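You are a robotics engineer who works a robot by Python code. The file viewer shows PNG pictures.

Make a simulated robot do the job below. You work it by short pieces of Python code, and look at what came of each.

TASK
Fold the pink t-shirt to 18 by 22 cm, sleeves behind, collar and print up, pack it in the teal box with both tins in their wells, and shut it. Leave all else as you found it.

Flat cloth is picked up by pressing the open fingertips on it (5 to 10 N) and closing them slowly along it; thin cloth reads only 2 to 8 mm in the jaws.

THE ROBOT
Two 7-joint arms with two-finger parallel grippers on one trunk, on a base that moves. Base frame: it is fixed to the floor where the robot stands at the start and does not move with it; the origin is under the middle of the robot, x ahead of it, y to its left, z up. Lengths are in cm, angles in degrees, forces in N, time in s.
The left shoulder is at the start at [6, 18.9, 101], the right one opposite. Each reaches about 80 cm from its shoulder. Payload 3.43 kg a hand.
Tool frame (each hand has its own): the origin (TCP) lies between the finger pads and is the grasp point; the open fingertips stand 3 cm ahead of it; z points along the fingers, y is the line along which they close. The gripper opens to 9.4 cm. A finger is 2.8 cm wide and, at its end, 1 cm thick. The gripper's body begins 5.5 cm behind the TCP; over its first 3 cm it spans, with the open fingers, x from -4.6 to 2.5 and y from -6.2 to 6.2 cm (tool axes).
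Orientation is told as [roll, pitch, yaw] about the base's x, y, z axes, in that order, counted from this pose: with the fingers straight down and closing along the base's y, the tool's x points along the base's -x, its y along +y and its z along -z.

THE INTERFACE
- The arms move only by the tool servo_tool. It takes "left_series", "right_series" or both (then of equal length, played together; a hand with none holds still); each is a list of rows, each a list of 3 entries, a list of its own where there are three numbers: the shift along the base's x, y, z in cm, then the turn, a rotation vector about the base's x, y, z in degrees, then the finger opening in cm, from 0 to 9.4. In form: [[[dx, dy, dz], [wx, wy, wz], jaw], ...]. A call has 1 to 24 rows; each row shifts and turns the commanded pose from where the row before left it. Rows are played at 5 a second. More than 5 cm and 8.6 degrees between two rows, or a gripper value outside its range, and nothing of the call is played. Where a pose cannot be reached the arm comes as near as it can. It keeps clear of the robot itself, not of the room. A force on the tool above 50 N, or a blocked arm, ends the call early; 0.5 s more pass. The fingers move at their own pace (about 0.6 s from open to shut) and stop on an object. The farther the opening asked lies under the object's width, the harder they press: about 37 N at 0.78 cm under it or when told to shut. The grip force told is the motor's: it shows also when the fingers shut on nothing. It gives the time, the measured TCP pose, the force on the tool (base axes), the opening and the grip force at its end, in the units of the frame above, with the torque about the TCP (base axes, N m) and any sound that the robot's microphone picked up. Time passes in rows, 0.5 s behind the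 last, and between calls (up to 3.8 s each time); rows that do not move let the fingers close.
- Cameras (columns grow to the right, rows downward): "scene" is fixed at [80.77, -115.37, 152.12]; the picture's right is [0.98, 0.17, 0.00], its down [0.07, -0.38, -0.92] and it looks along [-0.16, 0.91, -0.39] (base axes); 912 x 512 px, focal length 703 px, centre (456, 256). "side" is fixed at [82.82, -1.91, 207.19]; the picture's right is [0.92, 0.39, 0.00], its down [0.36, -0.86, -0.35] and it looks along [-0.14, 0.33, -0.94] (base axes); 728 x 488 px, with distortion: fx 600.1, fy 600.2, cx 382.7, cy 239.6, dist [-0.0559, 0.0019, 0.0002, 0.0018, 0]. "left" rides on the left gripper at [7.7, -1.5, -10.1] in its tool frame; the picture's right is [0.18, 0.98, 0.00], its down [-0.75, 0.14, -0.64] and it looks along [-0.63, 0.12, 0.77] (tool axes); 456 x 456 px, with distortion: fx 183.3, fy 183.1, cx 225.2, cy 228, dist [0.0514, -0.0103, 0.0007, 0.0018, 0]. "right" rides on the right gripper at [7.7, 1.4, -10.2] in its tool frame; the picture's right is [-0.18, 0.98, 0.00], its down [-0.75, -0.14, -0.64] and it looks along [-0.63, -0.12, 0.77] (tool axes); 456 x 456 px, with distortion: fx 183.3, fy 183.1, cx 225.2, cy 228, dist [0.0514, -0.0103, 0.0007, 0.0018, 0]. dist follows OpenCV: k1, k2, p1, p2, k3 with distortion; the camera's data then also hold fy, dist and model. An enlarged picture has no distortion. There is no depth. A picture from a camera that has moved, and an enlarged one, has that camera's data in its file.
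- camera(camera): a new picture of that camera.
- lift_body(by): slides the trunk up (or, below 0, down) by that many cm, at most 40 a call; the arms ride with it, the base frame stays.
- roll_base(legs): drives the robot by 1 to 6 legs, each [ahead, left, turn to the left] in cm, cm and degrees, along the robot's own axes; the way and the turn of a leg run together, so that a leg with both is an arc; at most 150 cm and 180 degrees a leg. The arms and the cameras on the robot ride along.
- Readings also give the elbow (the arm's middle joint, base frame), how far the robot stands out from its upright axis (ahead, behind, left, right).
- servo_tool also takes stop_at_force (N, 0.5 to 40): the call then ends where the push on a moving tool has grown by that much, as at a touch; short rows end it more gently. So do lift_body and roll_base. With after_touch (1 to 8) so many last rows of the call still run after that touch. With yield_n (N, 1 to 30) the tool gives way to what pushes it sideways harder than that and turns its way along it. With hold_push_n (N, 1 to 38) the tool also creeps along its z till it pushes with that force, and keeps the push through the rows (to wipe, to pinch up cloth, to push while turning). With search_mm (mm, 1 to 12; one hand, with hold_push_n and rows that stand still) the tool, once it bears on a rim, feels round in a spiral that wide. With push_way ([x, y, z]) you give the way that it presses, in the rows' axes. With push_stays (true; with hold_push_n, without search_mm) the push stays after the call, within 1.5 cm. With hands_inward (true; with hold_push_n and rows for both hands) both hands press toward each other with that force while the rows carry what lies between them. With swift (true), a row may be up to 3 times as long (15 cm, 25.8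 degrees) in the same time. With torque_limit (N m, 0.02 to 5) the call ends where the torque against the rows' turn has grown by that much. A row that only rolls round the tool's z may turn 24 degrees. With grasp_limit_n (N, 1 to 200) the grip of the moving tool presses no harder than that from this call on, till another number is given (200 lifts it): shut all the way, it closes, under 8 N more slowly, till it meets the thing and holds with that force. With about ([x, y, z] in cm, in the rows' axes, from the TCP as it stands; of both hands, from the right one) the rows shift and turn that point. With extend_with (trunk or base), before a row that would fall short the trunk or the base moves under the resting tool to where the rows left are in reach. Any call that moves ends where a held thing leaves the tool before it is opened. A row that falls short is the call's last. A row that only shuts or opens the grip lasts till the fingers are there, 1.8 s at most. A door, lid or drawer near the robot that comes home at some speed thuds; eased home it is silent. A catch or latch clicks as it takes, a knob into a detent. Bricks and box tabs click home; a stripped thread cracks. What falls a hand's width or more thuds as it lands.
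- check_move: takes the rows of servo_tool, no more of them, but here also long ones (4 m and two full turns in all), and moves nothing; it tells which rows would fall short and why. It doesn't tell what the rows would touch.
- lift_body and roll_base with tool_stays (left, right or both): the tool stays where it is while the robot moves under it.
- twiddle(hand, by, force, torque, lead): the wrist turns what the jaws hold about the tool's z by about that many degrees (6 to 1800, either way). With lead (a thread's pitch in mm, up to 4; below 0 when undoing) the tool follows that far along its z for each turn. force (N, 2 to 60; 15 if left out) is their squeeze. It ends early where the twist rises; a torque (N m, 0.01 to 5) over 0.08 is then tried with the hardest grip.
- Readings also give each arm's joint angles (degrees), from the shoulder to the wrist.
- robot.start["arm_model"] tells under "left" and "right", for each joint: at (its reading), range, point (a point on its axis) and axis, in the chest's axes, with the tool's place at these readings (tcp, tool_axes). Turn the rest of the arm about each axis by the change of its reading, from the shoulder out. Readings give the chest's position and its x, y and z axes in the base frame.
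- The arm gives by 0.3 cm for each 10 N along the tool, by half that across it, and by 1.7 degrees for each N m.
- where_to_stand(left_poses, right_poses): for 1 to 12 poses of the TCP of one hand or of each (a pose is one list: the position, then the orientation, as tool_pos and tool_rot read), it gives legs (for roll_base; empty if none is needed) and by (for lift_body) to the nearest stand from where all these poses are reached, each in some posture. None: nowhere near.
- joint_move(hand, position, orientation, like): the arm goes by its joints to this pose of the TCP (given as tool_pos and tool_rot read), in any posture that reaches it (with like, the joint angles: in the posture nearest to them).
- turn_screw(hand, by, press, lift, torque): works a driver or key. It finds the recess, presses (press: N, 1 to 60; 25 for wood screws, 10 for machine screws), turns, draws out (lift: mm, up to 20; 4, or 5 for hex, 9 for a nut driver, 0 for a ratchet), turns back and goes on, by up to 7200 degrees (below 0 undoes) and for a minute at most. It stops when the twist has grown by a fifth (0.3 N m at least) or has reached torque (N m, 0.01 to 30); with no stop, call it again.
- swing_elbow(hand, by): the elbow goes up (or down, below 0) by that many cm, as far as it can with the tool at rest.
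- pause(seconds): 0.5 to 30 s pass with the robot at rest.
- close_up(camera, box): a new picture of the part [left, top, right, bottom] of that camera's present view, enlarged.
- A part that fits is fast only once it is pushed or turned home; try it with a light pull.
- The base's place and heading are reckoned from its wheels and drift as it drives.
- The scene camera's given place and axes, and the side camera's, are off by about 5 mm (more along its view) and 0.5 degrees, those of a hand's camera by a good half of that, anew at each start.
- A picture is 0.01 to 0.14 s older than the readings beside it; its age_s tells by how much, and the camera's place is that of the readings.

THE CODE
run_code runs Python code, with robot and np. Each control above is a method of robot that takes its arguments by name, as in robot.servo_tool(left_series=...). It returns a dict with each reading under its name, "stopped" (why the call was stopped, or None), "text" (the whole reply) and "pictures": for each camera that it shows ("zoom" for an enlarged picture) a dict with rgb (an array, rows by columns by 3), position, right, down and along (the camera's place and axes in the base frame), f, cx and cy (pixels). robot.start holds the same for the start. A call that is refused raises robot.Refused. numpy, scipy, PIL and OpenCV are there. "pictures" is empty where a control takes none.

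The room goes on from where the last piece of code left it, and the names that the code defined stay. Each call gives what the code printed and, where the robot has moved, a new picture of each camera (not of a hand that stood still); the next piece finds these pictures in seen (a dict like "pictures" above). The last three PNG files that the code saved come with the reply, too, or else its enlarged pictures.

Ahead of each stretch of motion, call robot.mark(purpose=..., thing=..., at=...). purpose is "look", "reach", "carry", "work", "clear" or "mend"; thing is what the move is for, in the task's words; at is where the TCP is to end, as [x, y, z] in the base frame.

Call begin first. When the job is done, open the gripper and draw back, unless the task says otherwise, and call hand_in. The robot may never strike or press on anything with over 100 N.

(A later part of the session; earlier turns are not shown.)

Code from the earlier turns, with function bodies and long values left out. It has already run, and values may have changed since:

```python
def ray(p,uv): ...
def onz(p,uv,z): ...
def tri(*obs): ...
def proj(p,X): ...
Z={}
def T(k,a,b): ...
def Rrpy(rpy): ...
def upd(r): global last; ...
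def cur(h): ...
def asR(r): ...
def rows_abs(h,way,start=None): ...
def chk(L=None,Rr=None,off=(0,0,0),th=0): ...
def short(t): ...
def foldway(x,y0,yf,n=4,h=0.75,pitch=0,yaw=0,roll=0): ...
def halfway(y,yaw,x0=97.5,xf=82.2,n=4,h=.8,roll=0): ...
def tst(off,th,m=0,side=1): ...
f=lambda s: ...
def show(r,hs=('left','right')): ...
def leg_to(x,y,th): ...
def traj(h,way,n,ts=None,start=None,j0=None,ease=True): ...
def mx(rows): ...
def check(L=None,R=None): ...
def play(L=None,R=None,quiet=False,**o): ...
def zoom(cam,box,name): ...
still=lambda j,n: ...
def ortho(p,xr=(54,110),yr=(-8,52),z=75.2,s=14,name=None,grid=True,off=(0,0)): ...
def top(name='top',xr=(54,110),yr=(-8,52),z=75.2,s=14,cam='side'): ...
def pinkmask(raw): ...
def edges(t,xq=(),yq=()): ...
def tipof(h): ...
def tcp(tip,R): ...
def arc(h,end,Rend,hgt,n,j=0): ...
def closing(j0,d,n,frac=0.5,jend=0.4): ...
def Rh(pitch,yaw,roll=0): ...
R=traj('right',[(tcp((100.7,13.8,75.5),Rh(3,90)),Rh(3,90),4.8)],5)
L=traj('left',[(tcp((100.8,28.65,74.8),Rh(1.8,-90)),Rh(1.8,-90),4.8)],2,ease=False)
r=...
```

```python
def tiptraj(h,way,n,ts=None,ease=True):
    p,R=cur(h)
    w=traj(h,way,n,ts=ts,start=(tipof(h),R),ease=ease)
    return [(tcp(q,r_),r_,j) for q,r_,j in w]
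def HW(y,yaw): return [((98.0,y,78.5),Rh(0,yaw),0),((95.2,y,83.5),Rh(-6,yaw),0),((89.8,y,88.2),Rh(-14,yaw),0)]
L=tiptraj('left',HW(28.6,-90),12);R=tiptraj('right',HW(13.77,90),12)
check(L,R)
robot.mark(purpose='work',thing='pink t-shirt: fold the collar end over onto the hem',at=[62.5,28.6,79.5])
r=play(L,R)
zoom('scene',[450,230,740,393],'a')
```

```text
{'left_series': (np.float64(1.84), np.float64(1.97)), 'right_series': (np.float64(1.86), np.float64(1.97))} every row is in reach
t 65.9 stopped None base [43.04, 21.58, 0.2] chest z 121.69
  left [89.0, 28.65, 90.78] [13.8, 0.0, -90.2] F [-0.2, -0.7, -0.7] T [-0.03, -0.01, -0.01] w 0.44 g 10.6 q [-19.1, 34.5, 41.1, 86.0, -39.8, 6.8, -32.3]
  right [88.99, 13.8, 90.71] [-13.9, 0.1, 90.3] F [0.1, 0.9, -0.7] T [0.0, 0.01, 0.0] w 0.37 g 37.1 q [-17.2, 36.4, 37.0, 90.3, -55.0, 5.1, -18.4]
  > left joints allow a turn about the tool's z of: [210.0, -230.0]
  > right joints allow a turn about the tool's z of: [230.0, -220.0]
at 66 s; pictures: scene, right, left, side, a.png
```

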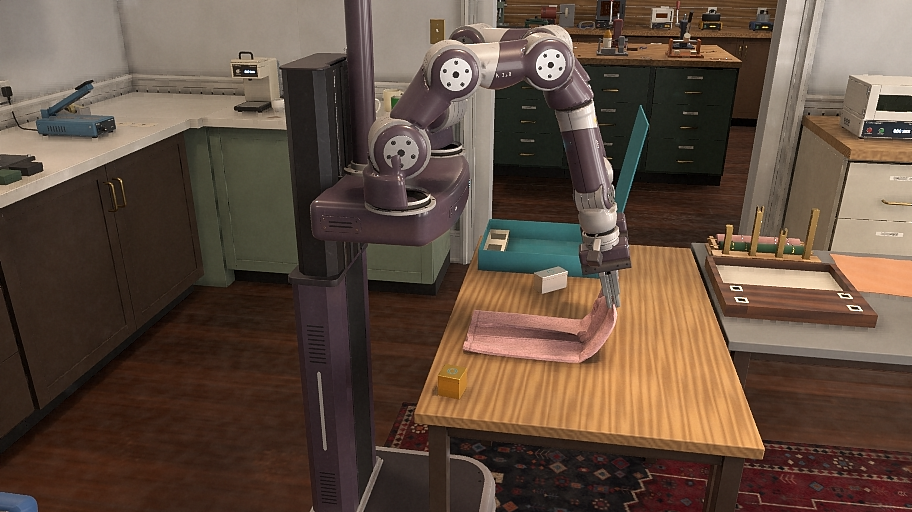

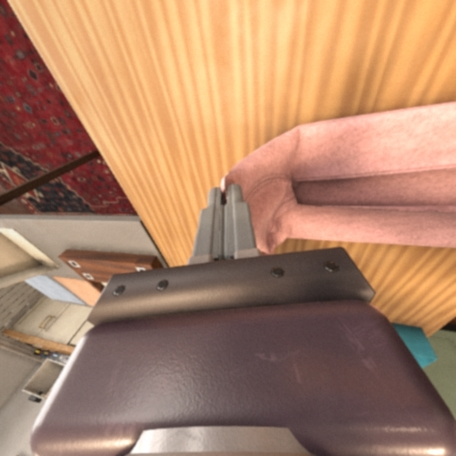

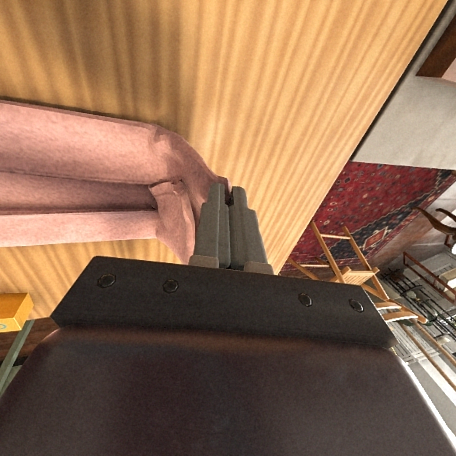

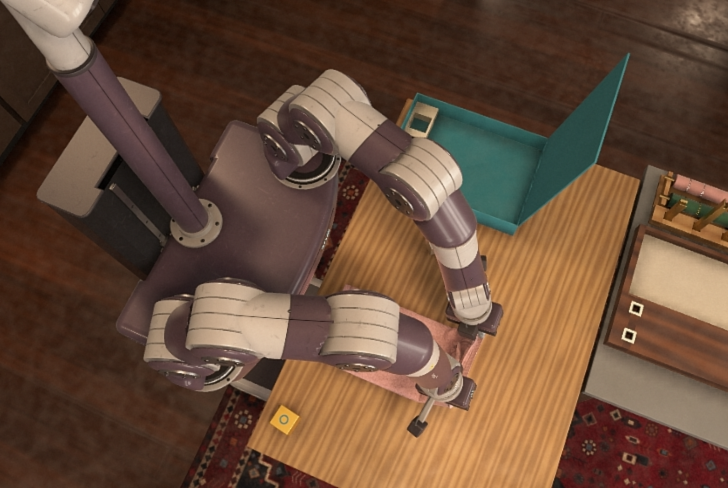

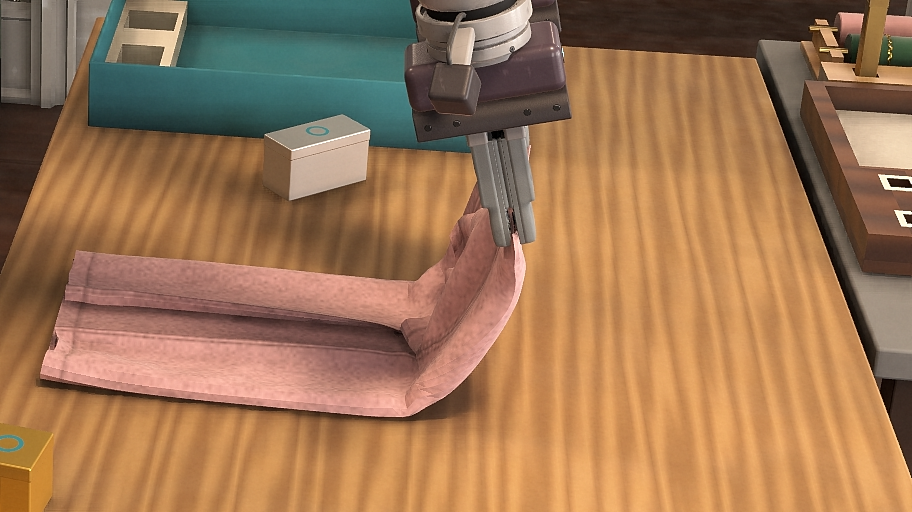

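```python
r=upd(robot.roll_base(legs=[[-16.3,0,0]]));show(r)
zoom('scene',[430,230,720,393],'a');t=top()
```

```text
t 68.0 stopped None base [26.71, 21.98, -0.1] chest z 121.42
  left [72.72, 28.45, 90.89] [14.3, 0.0, -89.7] F [0.2, -0.7, -0.2] T [-0.03, 0.04, -0.03] w 0.44 g 10.2 q [-18.6, 40.0, 34.2, 87.1, -35.5, 7.3, -36.6]
  right [72.65, 13.6, 90.81] [-14.7, 0.0, 90.2] F [0.5, 0.8, -0.1] T [0.02, 0.09, 0.02] w 0.37 g 37.1 q [-16.5, 42.1, 29.3, 92.4, -52.5, 4.9, -21.6]
at 68 s; pictures: scene, right, left, side, a.png, top.png
```

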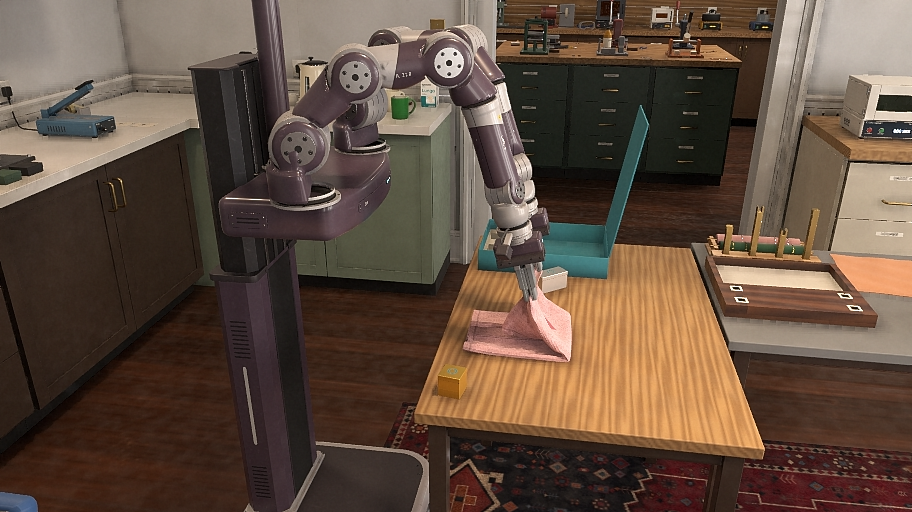

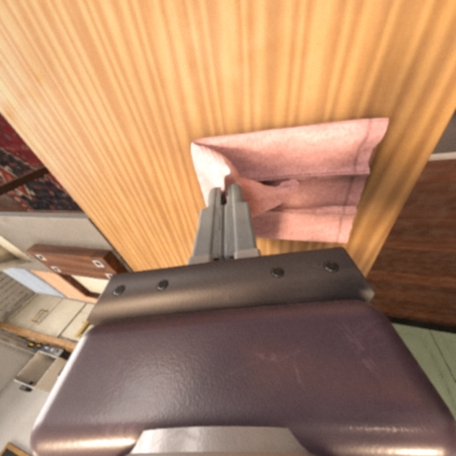

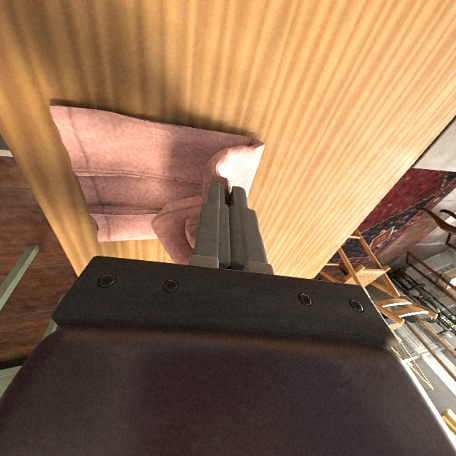

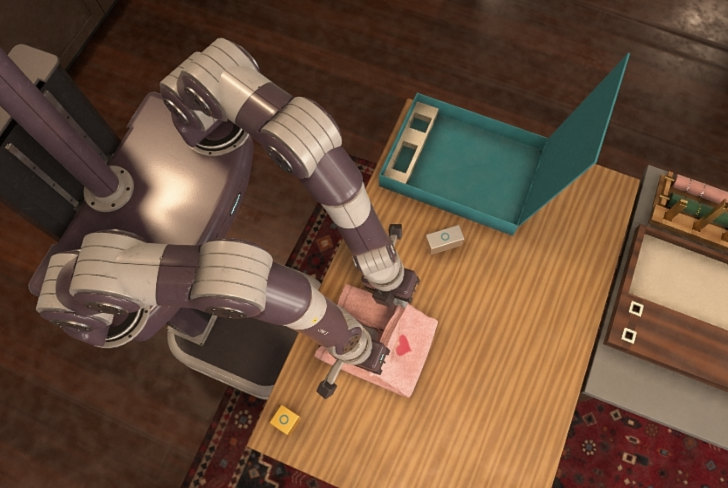

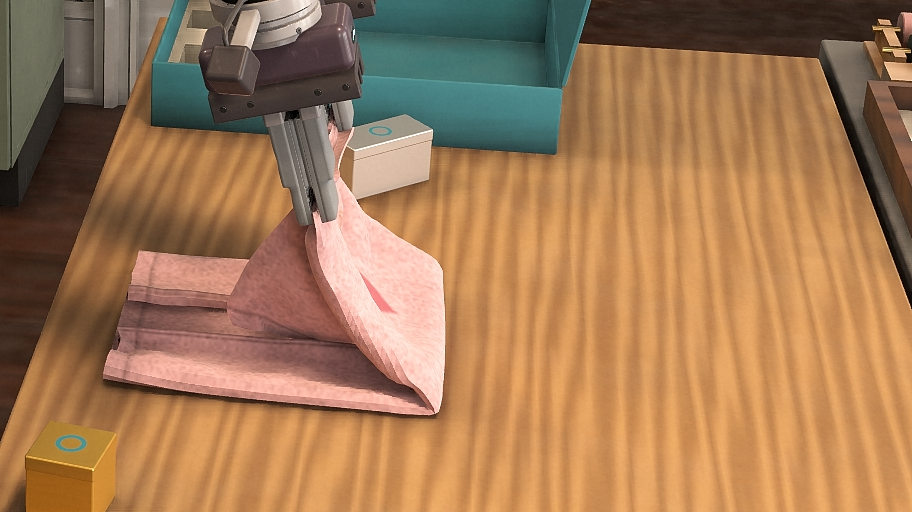

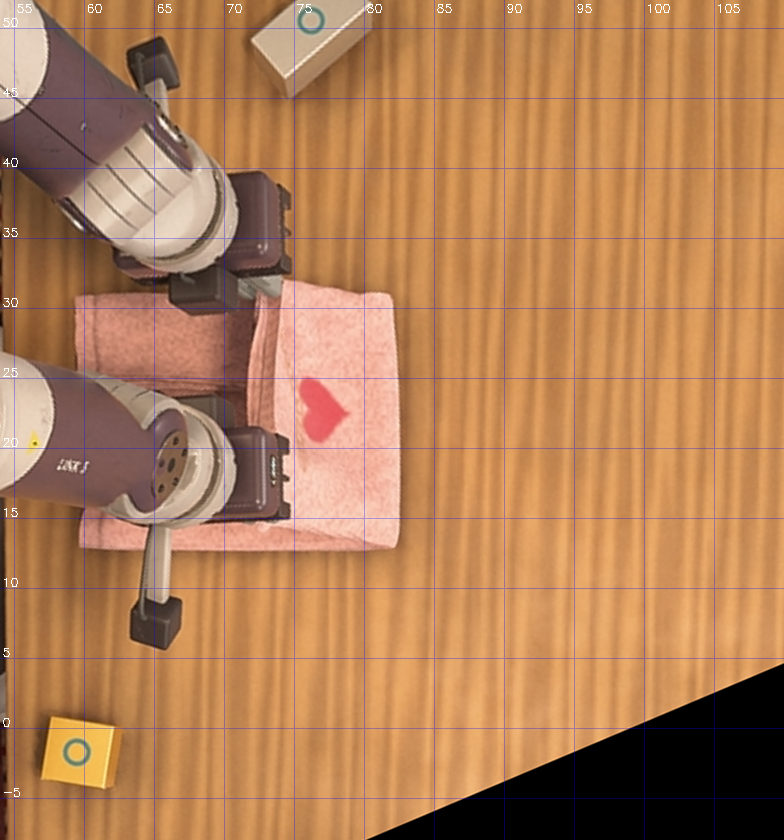

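```python
zoom('right',[170,100,400,280],'b');zoom('left',[40,90,280,280],'c')
def HW(y,yaw): return [((68.6,y,85.6),Rh(-24,yaw),0),((65.3,y,81.3),Rh(-32,yaw),0),((64.4,y,77.4),Rh(-36,yaw),0)]
L=tiptraj('left',HW(28.6,-90),13);R=tiptraj('right',HW(13.77,90),13)
pl,Rl=L[-1][:2];pr,Rr_=R[-1][:2]
check(L+[(pl+[-1.1,0,.8],Rl,2.6),(pl+[-5,0,1.5],Rl,3)],R+[(pr+[-1.1,0,.8],Rr_,2.6),(pr+[-5,0,1.5],Rr_,3)])
```

```text
{'left_series': (np.float64(3.96), np.float64(2.47)), 'right_series': (np.float64(3.96), np.float64(2.43))} every row is in reach
at 68 s; pictures: scene, side, b.png, c.png
```

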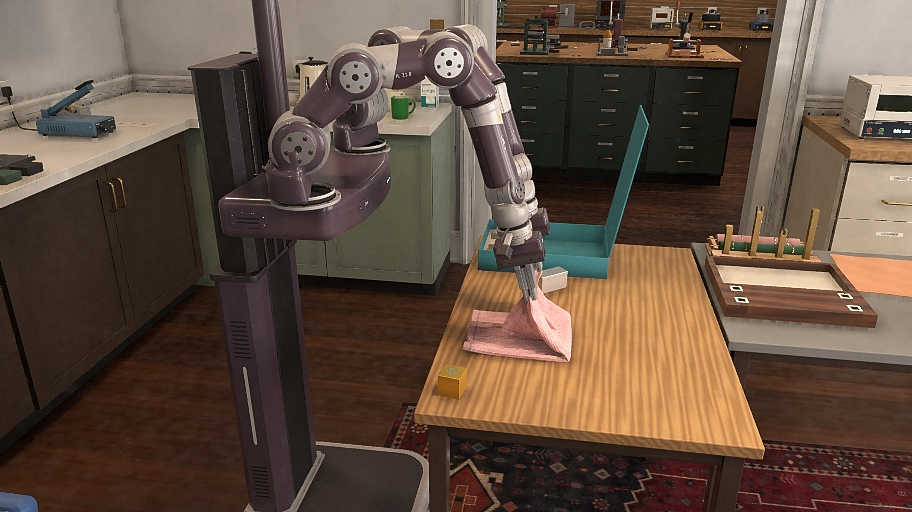

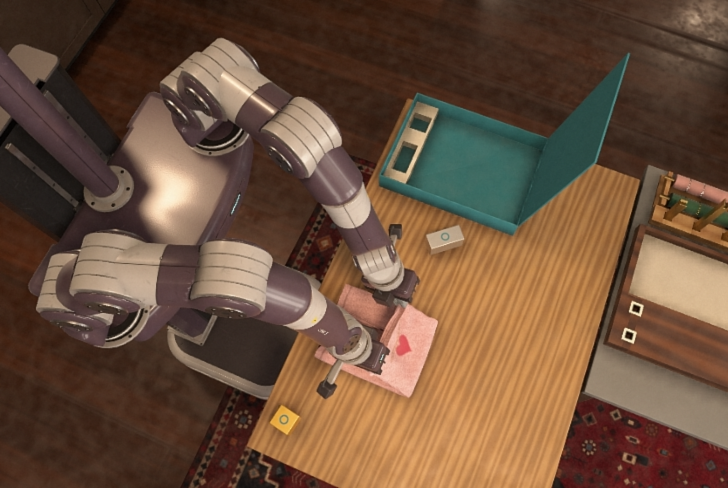

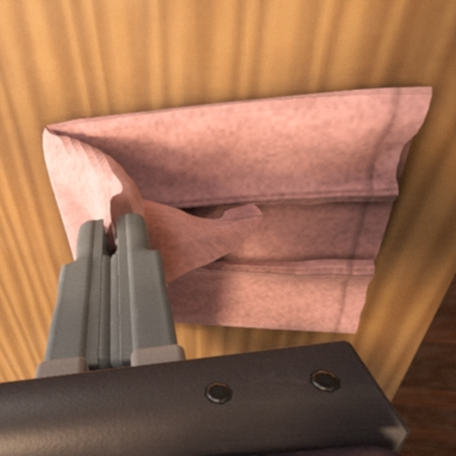

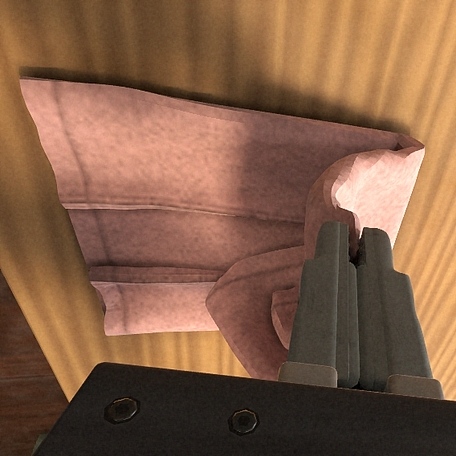

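```python
print(tri((Z['b'],(261,212)),(Z['c'],(206,303))))
print(tri((Z['a'],(228,305)),(Z['c'],(206,303))))
print(tri((Z['a'],(228,305)),(Z['b'],(261,212))))
print(tri((Z['a'],(230,320)),(Z['c'],(238,260))))
zoom('scene',[485,280,605,365],'a2')
```

```text
(array([67.07, 17.59, 78.39]), [0.20269057767866158, 0.20269057767865206])
(array([67.17, 18.22, 79.12]), [0.23565571405842856, 0.23565571405842878])
(array([67.46, 16.8 , 79.87]), [0.0880427469409812, 0.08804274694099243])
(array([68.29, 20.31, 76.79]), [0.9178848373007569, 0.917884837300741])
at 68 s; pictures: a2.png
```

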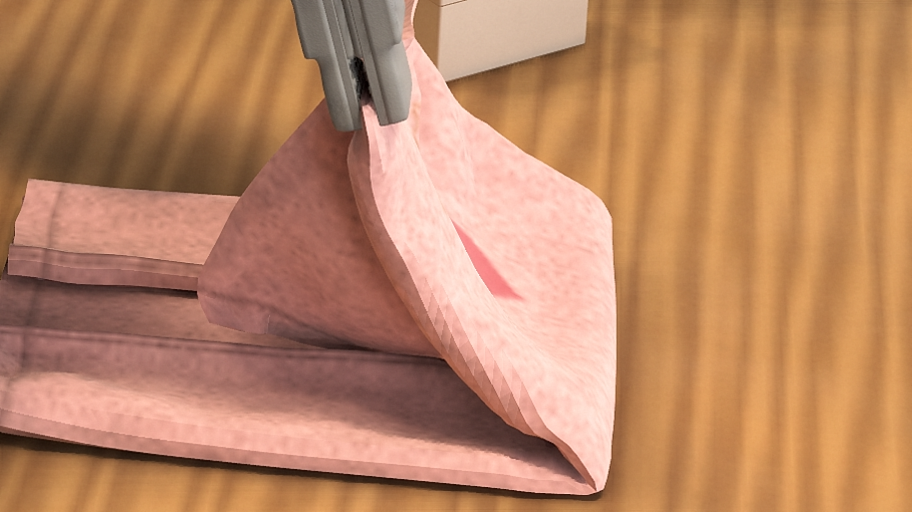

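```python
L=tiptraj('left',HW(28.6,-90),14);R=tiptraj('right',HW(13.77,90),14)
r=play(L,R)
zoom('scene',[440,270,620,400],'a');t=top(xr=(52,90),yr=(3,41),s=20);edges(t,(66,70,75,80),(15,22,29))
```

```text
t 72.0 stopped None base [26.72, 21.98, -0.1] chest z 121.33
  left [62.94, 28.53, 79.71] [35.3, -0.1, -90.4] F [-0.4, -0.7, 0.8] T [-0.01, 0.02, -0.01] w 0.44 g 9.7 q [-31.3, 35.8, 84.2, 63.9, -152.0, 37.8, 93.4]
  right [63.0, 13.77, 79.84] [-35.3, -0.1, 90.1] F [-0.2, 0.6, -0.3] T [0.01, -0.01, 0.02] w 0.37 g 37.0 q [-29.1, 35.5, 83.9, 65.6, -154.0, 38.9, 94.1]
  > left joints allow a turn about the tool's z of: [270.0, -80.0]
  > right joints allow a turn about the tool's z of: [80.0, -270.0]
x 66 y 12.8..30.8  w 18.0
x 70 y 12.8..30.7  w 17.9
x 75 y 12.7..30.8  w 18.0
x 80 y 13.0..31.1  w 18.1
y 15 x 65.5..80.8  l 15.3
y 22 x 59.6..81.0  l 21.3
y 29 x 65.6..80.7  l 15.1
minrect [70.3 21.7 21.4 18.4  1.3]
at 72 s; pictures: scene, right, left, side, a.png, top.png
```

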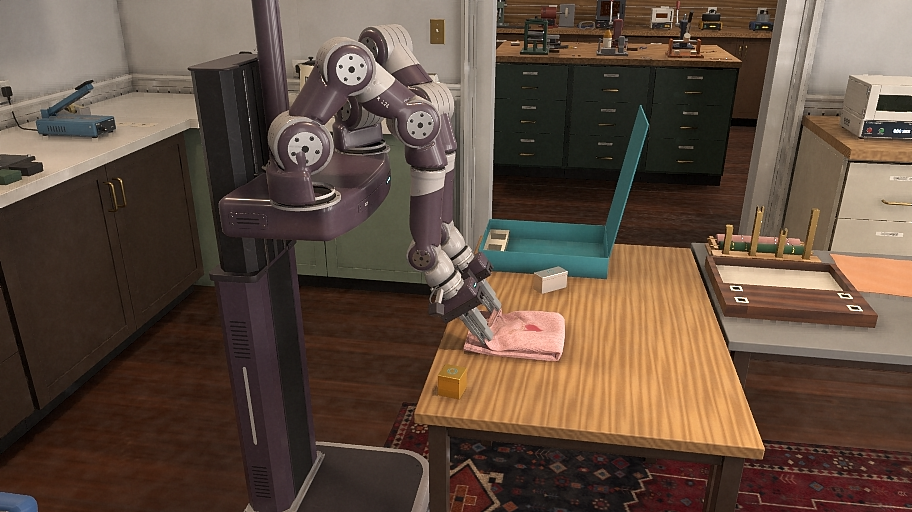

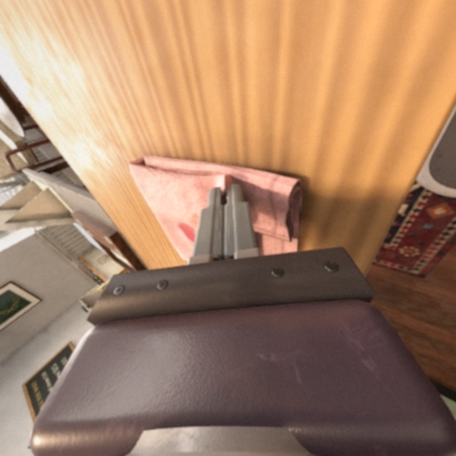

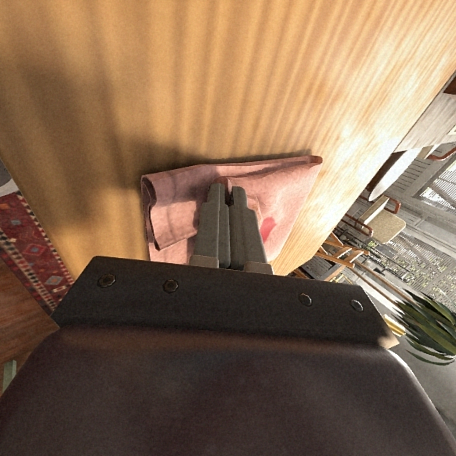

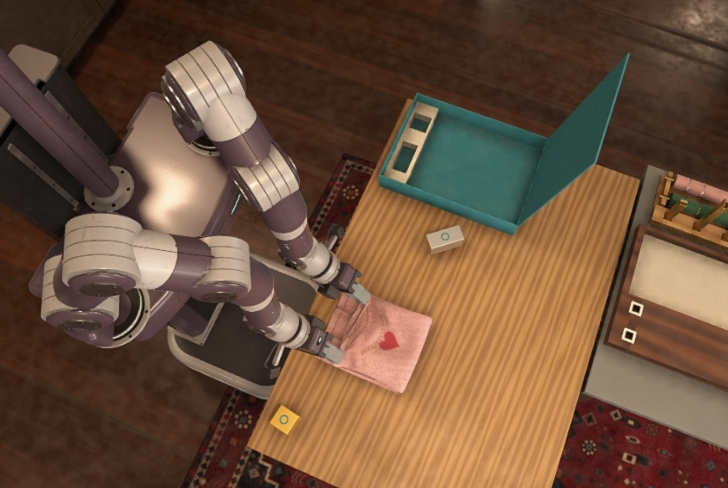

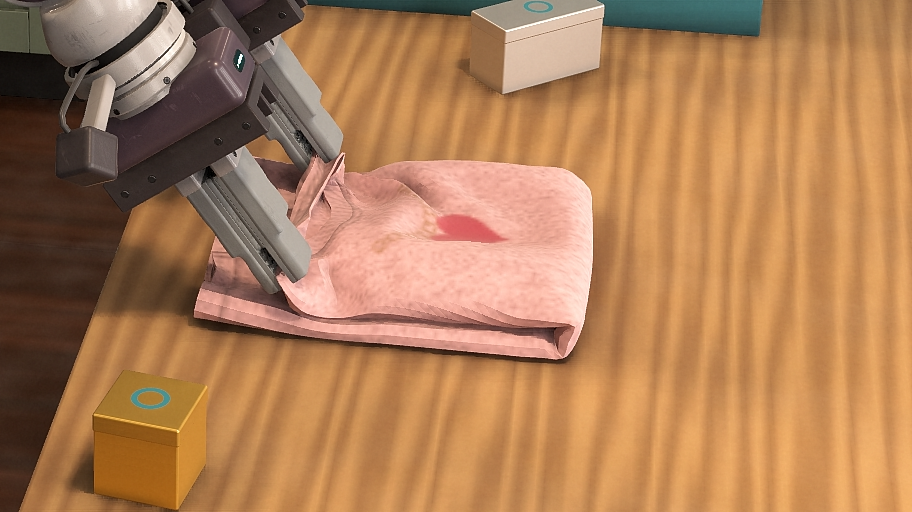

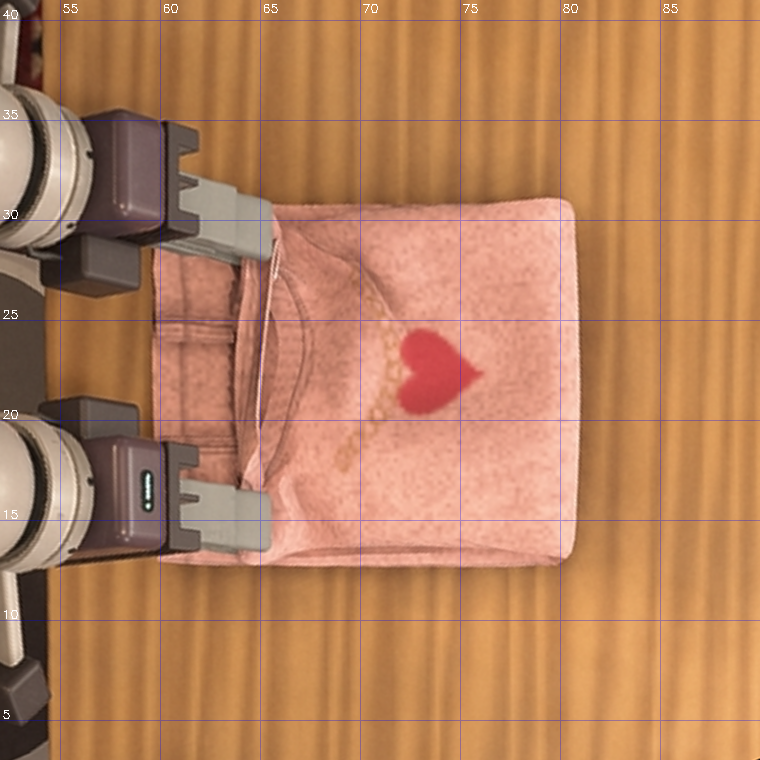

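```python
robot.mark(purpose='clear',thing='pink t-shirt',at=[57,28.6,84])
def RW(h,yaw):
    t=tipof(h);return tiptraj(h,[(t+[-1.3,0,0.5],Rh(-30,yaw),2.8)],5,ease=False)
r=play(RW('left',-90),RW('right',90))
zoom('scene',[450,285,570,370],'a');t=top(xr=(52,90),yr=(3,41),s=20)
```

```text
t 73.4 stopped None base [26.72, 21.98, -0.1] chest z 121.33
  left [61.85, 28.6, 80.31] [30.4, -0.1, -90.0] F [0.2, -0.1, -0.1] T [0.0, 0.02, -0.01] w 2.76 g 0.0 q [-30.8, 32.2, 83.3, 67.5, -152.0, 32.1, 93.0]
  right [61.91, 13.76, 80.44] [-30.2, 0.3, 90.2] F [-0.2, -0.3, -0.4] T [0.04, -0.06, 0.03] w 2.76 g 0.1 q [-28.7, 32.1, 82.7, 69.4, -153.9, 32.9, 93.1]
  > left joints allow a turn about the tool's z of: [270.0, -80.0]
  > right joints allow a turn about the tool's z of: [80.0, -270.0]
at 74 s; pictures: scene, right, left, side, a.png, top.png
```

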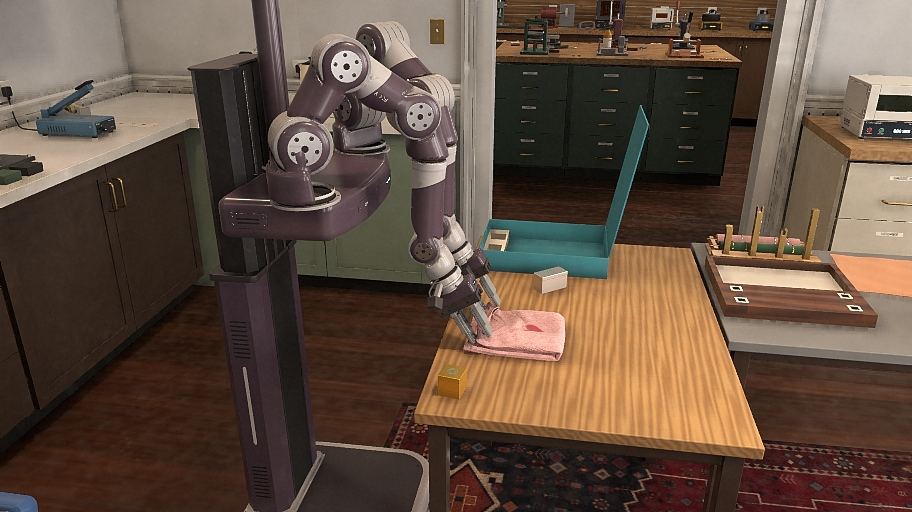

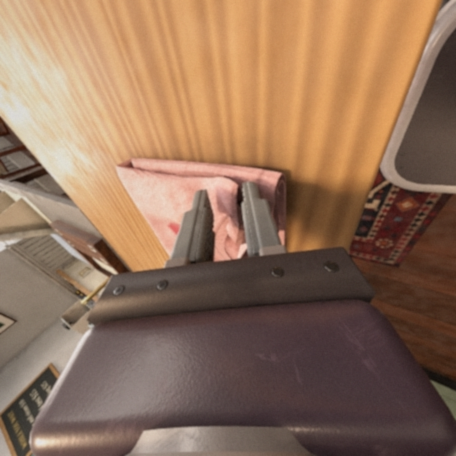

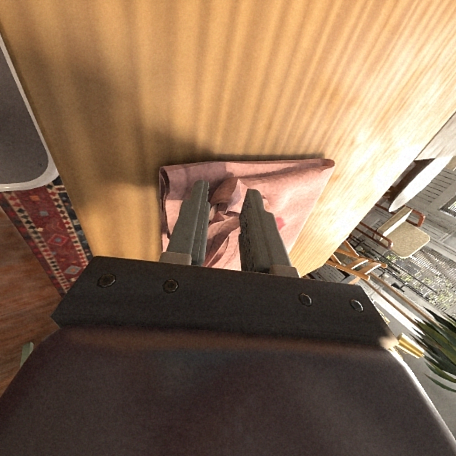

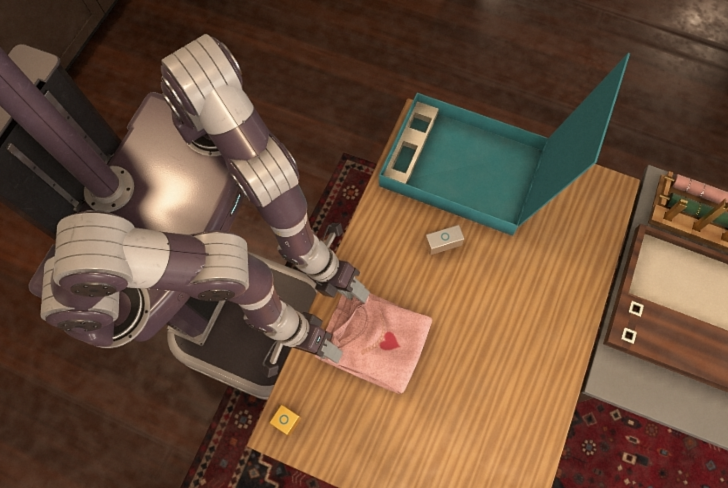

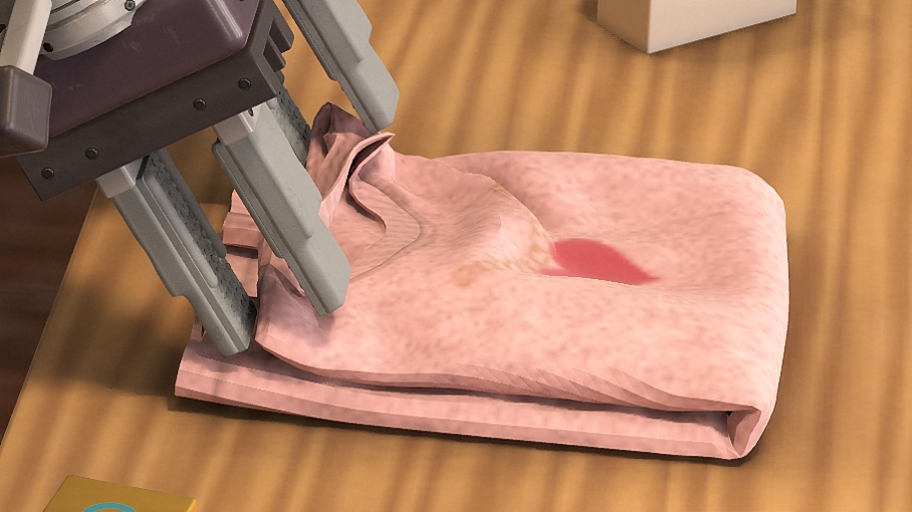

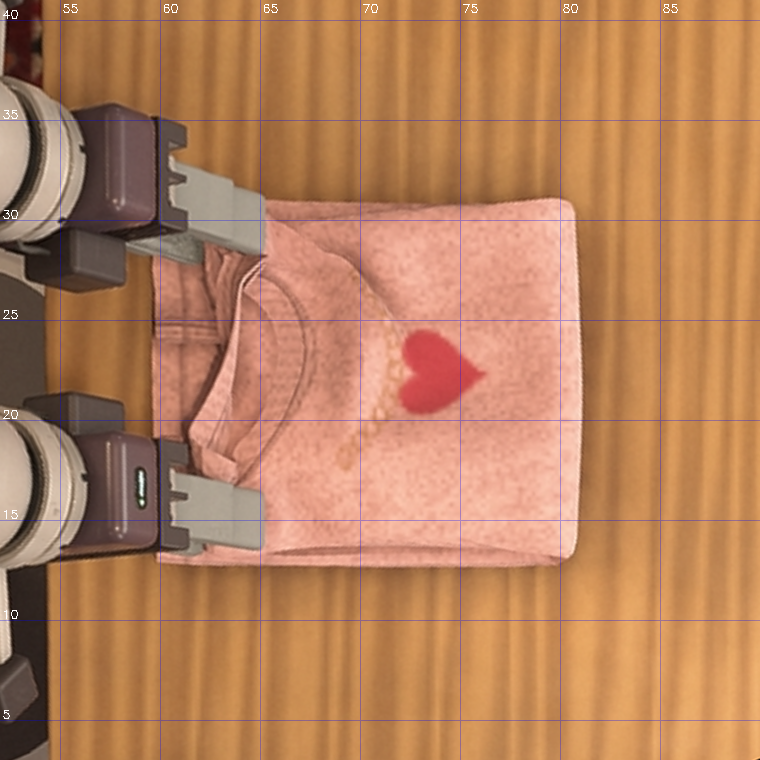

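```python
def RW(h,yaw,dy,out):
    t=tipof(h)
    return tiptraj(h,[(t+[-1.6,dy,-0.35],Rh(-20,yaw),2.8),(t+[-5.5,dy,-0.6],Rh(-13,yaw),2.8),(t+[-6.5,dy+out,5],Rh(-5,yaw),4)],13,ts=[.27,.68,1],ease=False)
L=RW('left',-90,-0.6,3);R=RW('right',90,0.4,-3)
check(L,R)
r=play(L,R)
zoom('scene',[450,285,570,370],'a');t=top(xr=(52,90),yr=(3,41),s=20);edges(t,(63,66,70,75,80),(15,22,29))
```

```text
{'left_series': (np.float64(2.21), np.float64(2.96)), 'right_series': (np.float64(2.21), np.float64(2.91))} every row is in reach
t 77.5 stopped None base [26.72, 21.98, -0.1] chest z 121.38
  left [56.72, 30.98, 85.71] [4.7, 0.0, -89.9] F [0.1, -0.1, 0.0] T [0.03, 0.02, -0.01] w 3.98 g 0.1 q [-22.0, 19.8, 71.1, 87.1, -136.4, 2.1, 68.3]
  right [56.74, 11.19, 85.81] [-5.1, -0.2, 89.7] F [-0.3, 0.3, -0.1] T [-0.03, -0.05, 0.0] w 3.98 g 0.0 q [-19.4, 18.1, 72.8, 87.5, -153.3, 2.7, 83.2]
  > left joints allow a turn about the tool's z of: [270.0, -220.0]
  > right joints allow a turn about the tool's z of: [230.0, -260.0]
x 63 y 12.7..31.0  w 18.2
x 66 y 12.8..30.9  w 18.1
x 70 y 12.7..30.8  w 18.1
x 75 y 12.7..30.8  w 18.0
x 80 y 13.0..31.1  w 18.1
y 15 x 60.0..80.8  l 20.8
y 22 x 59.6..81.1  l 21.4
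y 29 x 59.6..80.8  l 21.1
minrect [70.4 21.8 21.5 18.4  0.4]
at 78 s; pictures: scene, right, left, side, a.png, top.png
```

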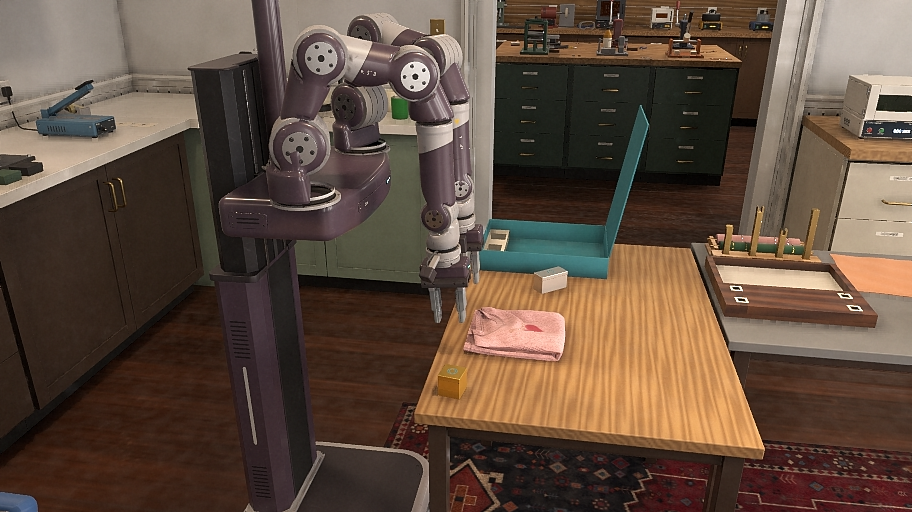

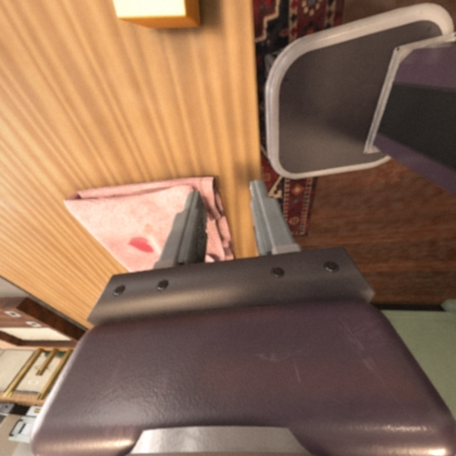

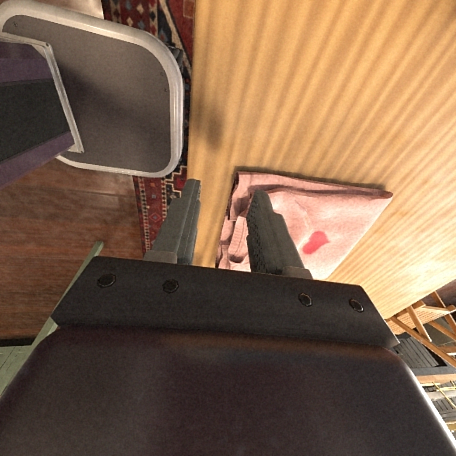

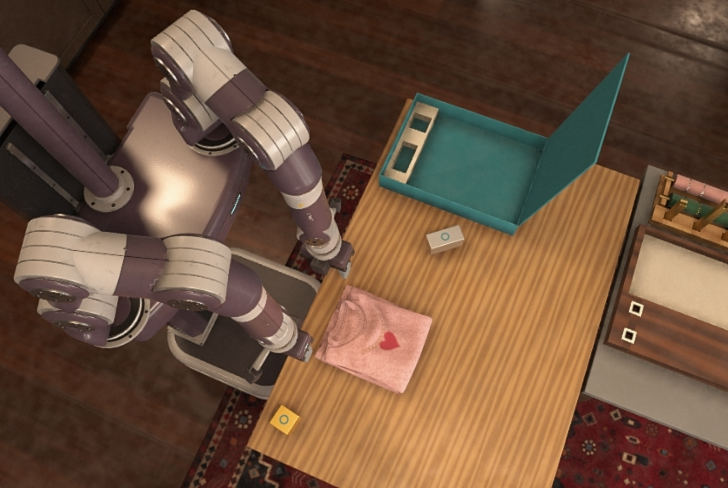

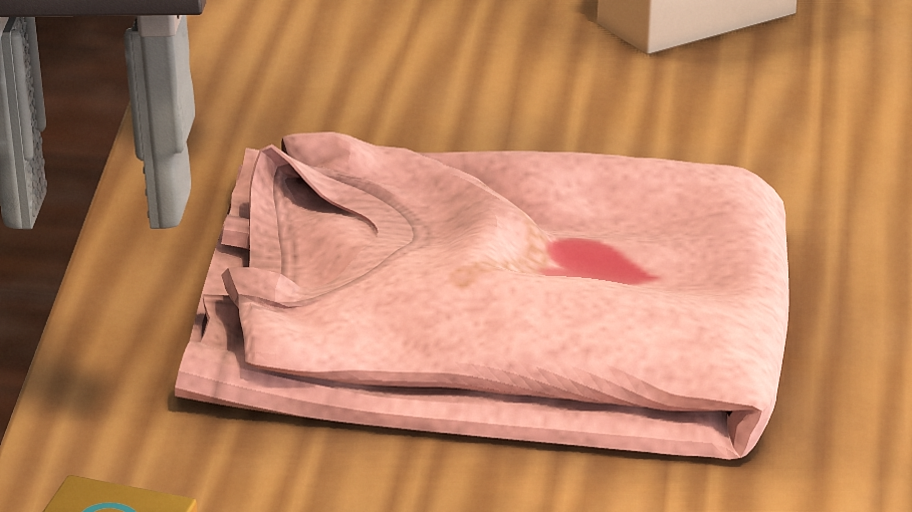

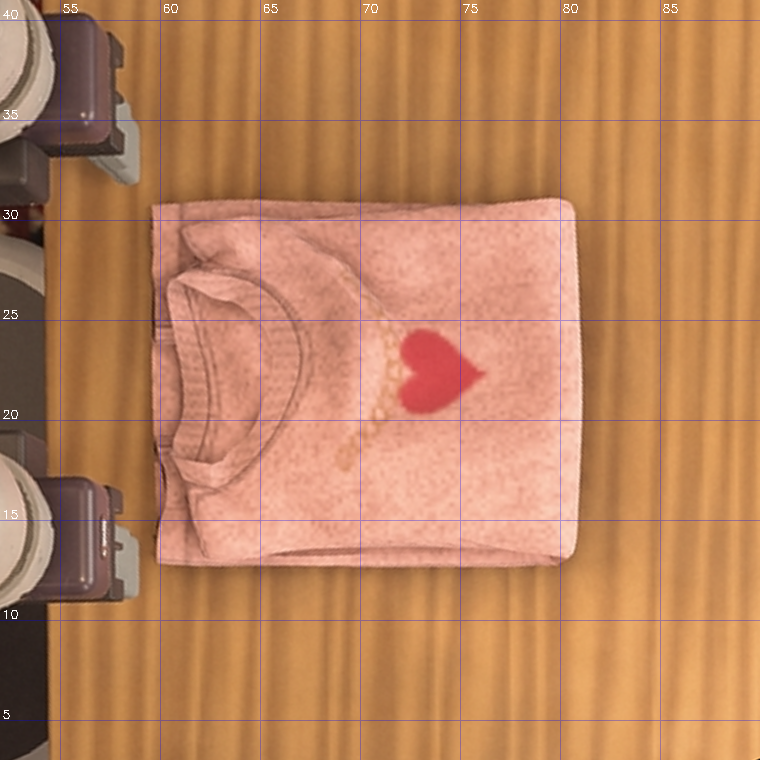

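```python
A=Z['a'];Tp=Z['top']
def o2uv(px,py,xr=(52,90),yr=(3,41),s=20): return proj(Tp,[xr[0]+px/s+0.4,yr[1]-py/s,75.2])[0]
print('heart tip',tri((A,(658,279)),(Tp,o2uv(486,373))))
print('collar bottom',tri((A,(415,235)),(Tp,o2uv(303,365))))
print('collar R tip',tri((A,(225,269)),(Tp,o2uv(172,458))))
print('chain end',tri((A,(466,276)),(Tp,o2uv(345,463))))
zoom('scene',[570,95,690,185],'b');zoom('scene',[560,215,660,290],'c');zoom('side',[490,130,620,245],'d')
for off in [(28,58,0),(30,56,0),(32,54,0),(30,60,0)]:
    def W(y,yaw): return [((66,y,104),Rh(0,yaw),0),((67,y,96),Rh(0,yaw),0),((76,y,90),Rh(-4,yaw),0),((83.5,y,79),Rh(-6,yaw),0),((85,y,79),Rh(-6,yaw),4)]
    print(off,'lay',short(chk(W(75.7,-90),W(62.6,90),off)))
    L=[((70,70,92),[0,0,-70],9),((76.6,48.9,86),[0,0,-49.5],9),((76.6,48.9,80.5),[0,0,-49.5],9),((72,56,88),[0,0,-25],9),((60,65.2,88),[0,0,0],9),((60,65.2,80.8),[0,0,0],9),((62,80,95),[0,0,0],9),((65,98,98),[0,0,0],9),((65,98,98),[0,0,0],9),((65,98,98),[0,0,0],9)]
    R=[((70,35,92),[0,0,50],9),((60,-1.8,86),[0,0,-9],9),((60,-1.8,80.6),[0,0,-9],9),((60,5,88),[0,0,-9],9),((60,25,88),[0,0,0],9),((60,25,88),[0,0,0],9),((60,45,88),[0,0,0],9),((60,60,88),[0,0,0],9),((60,75.7,88),[0,0,0],9),((60,75.7,80.8),[0,0,0],9)]
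    print(off,'tins',short(chk(L,R,off)))
```

```text
heart tip (array([76.44, 22.06, 76.79]), [0.3293827462457363, 0.3293827462457205])
collar bottom (array([67.49, 22.29, 77.63]), [0.33906732216862173, 0.33906732216862057])
collar R tip (array([61.13, 17.65, 78.11]), [0.3451988197082509, 0.3451988197082501])
chain end (array([69.76, 17.3 , 78.87]), [0.2546577772947964, 0.2546577772947907])
(28, 58, 0) lay every row is in reach
(28, 58, 0) tins every row is in reach
(30, 56, 0) lay every row is in reach
(30, 56, 0) tins every row is in reach
(32, 54, 0) lay every row is in reach
(32, 54, 0) tins every row is in reach
(30, 60, 0) lay every row is in reach
(30, 60, 0) tins every row is in reach
at 78 s; pictures: scene, side, b.png, c.png, d.png
```

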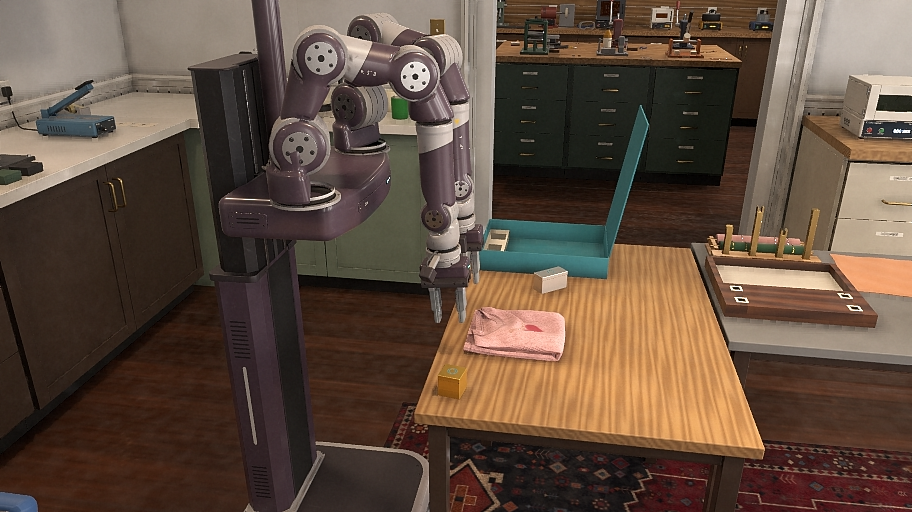

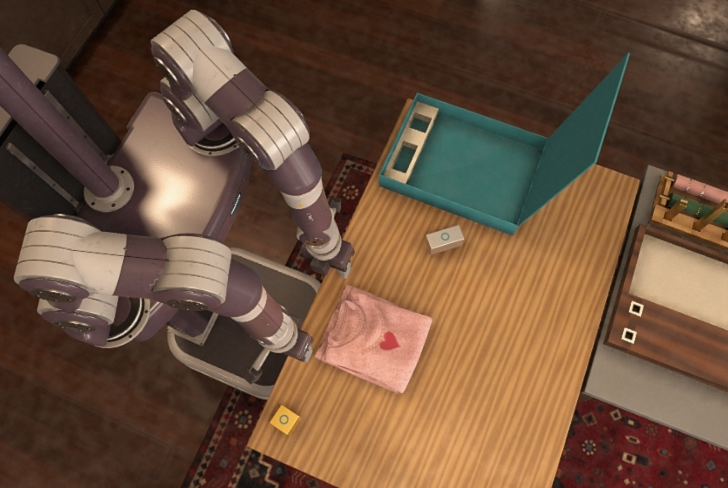

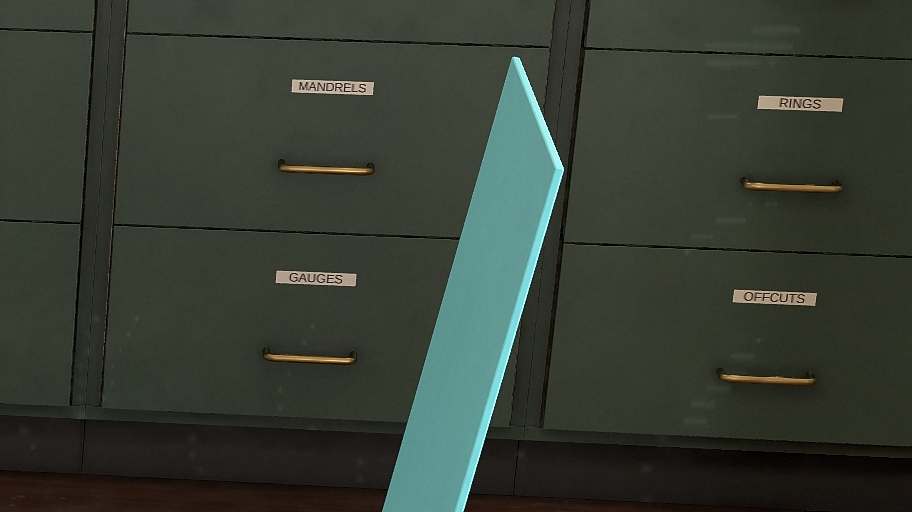

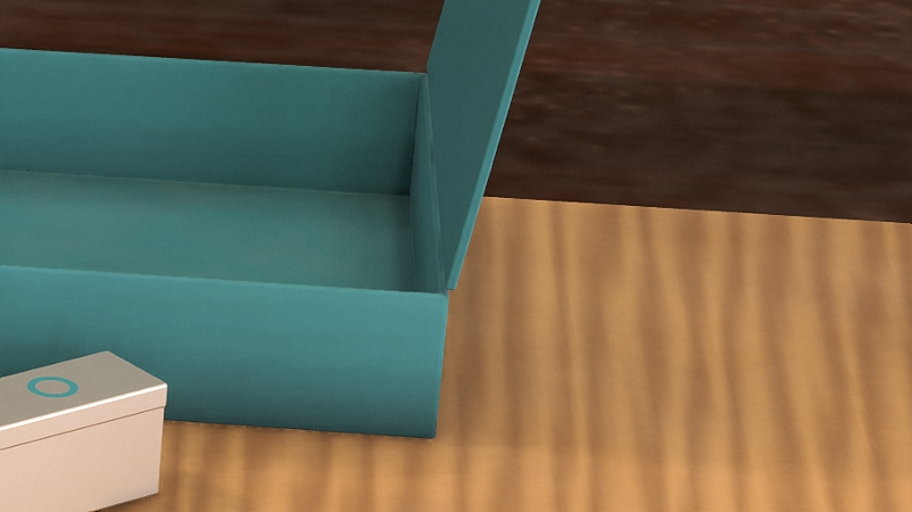

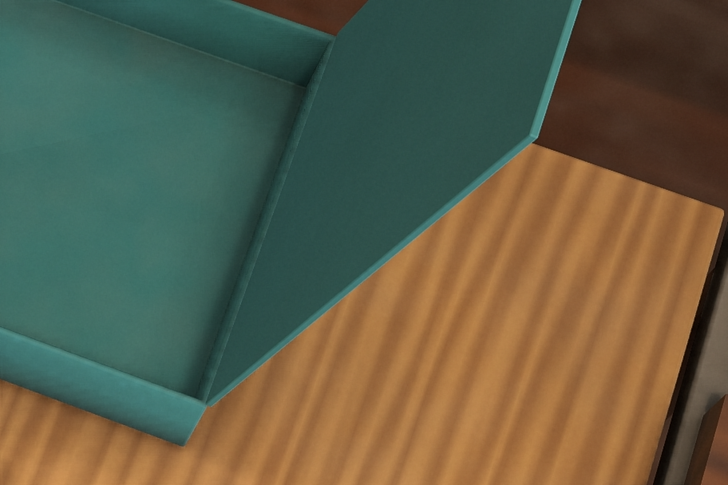

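```python
robot.mark(purpose='reach',thing='folded pink t-shirt: closed end',at=[79.4,28,78])
L=traj('left',[((70,29,86),Rh(0,-90),4.8),((79.3,28.0,82),Rh(4,-90),4.8)],11)
R=traj('right',[((70,13.5,86),Rh(0,90),4.8),((79.1,14.6,82),Rh(4,90),4.8)],11)
check(L,R);r=play(L,R)
zoom('left',[20,90,300,300],'b');zoom('right',[150,90,430,300],'c');zoom('scene',[450,275,600,375],'a')
```

```text
{'left_series': (np.float64(2.78), np.float64(1.09)), 'right_series': (np.float64(2.77), np.float64(1.1))} every row is in reach
t 83.7 stopped None base [26.71, 21.98, -0.1] chest z 121.2
  left [79.23, 27.99, 82.1] [-3.7, 0.0, -89.8] F [-0.1, 0.0, 0.0] T [0.0, -0.01, -0.01] w 4.71 g 0.0 q [-14.5, 77.7, 12.1, 52.7, 1.7, 41.8, -76.9]
  right [79.12, 14.62, 82.1] [4.0, -0.1, 90.2] F [0.1, 0.2, 0.3] T [-0.02, 0.0, 0.01] w 4.88 g 0.1 q [-13.4, 90.8, -16.9, 71.4, 2.0, 39.4, -78.1]
  > left joints allow a turn about the tool's z of: [90.0, -240.0]
  > right joints allow a turn about the tool's z of: [250.0, -90.0]
at 84 s; pictures: scene, right, left, side, b.png, c.png, a.png
```

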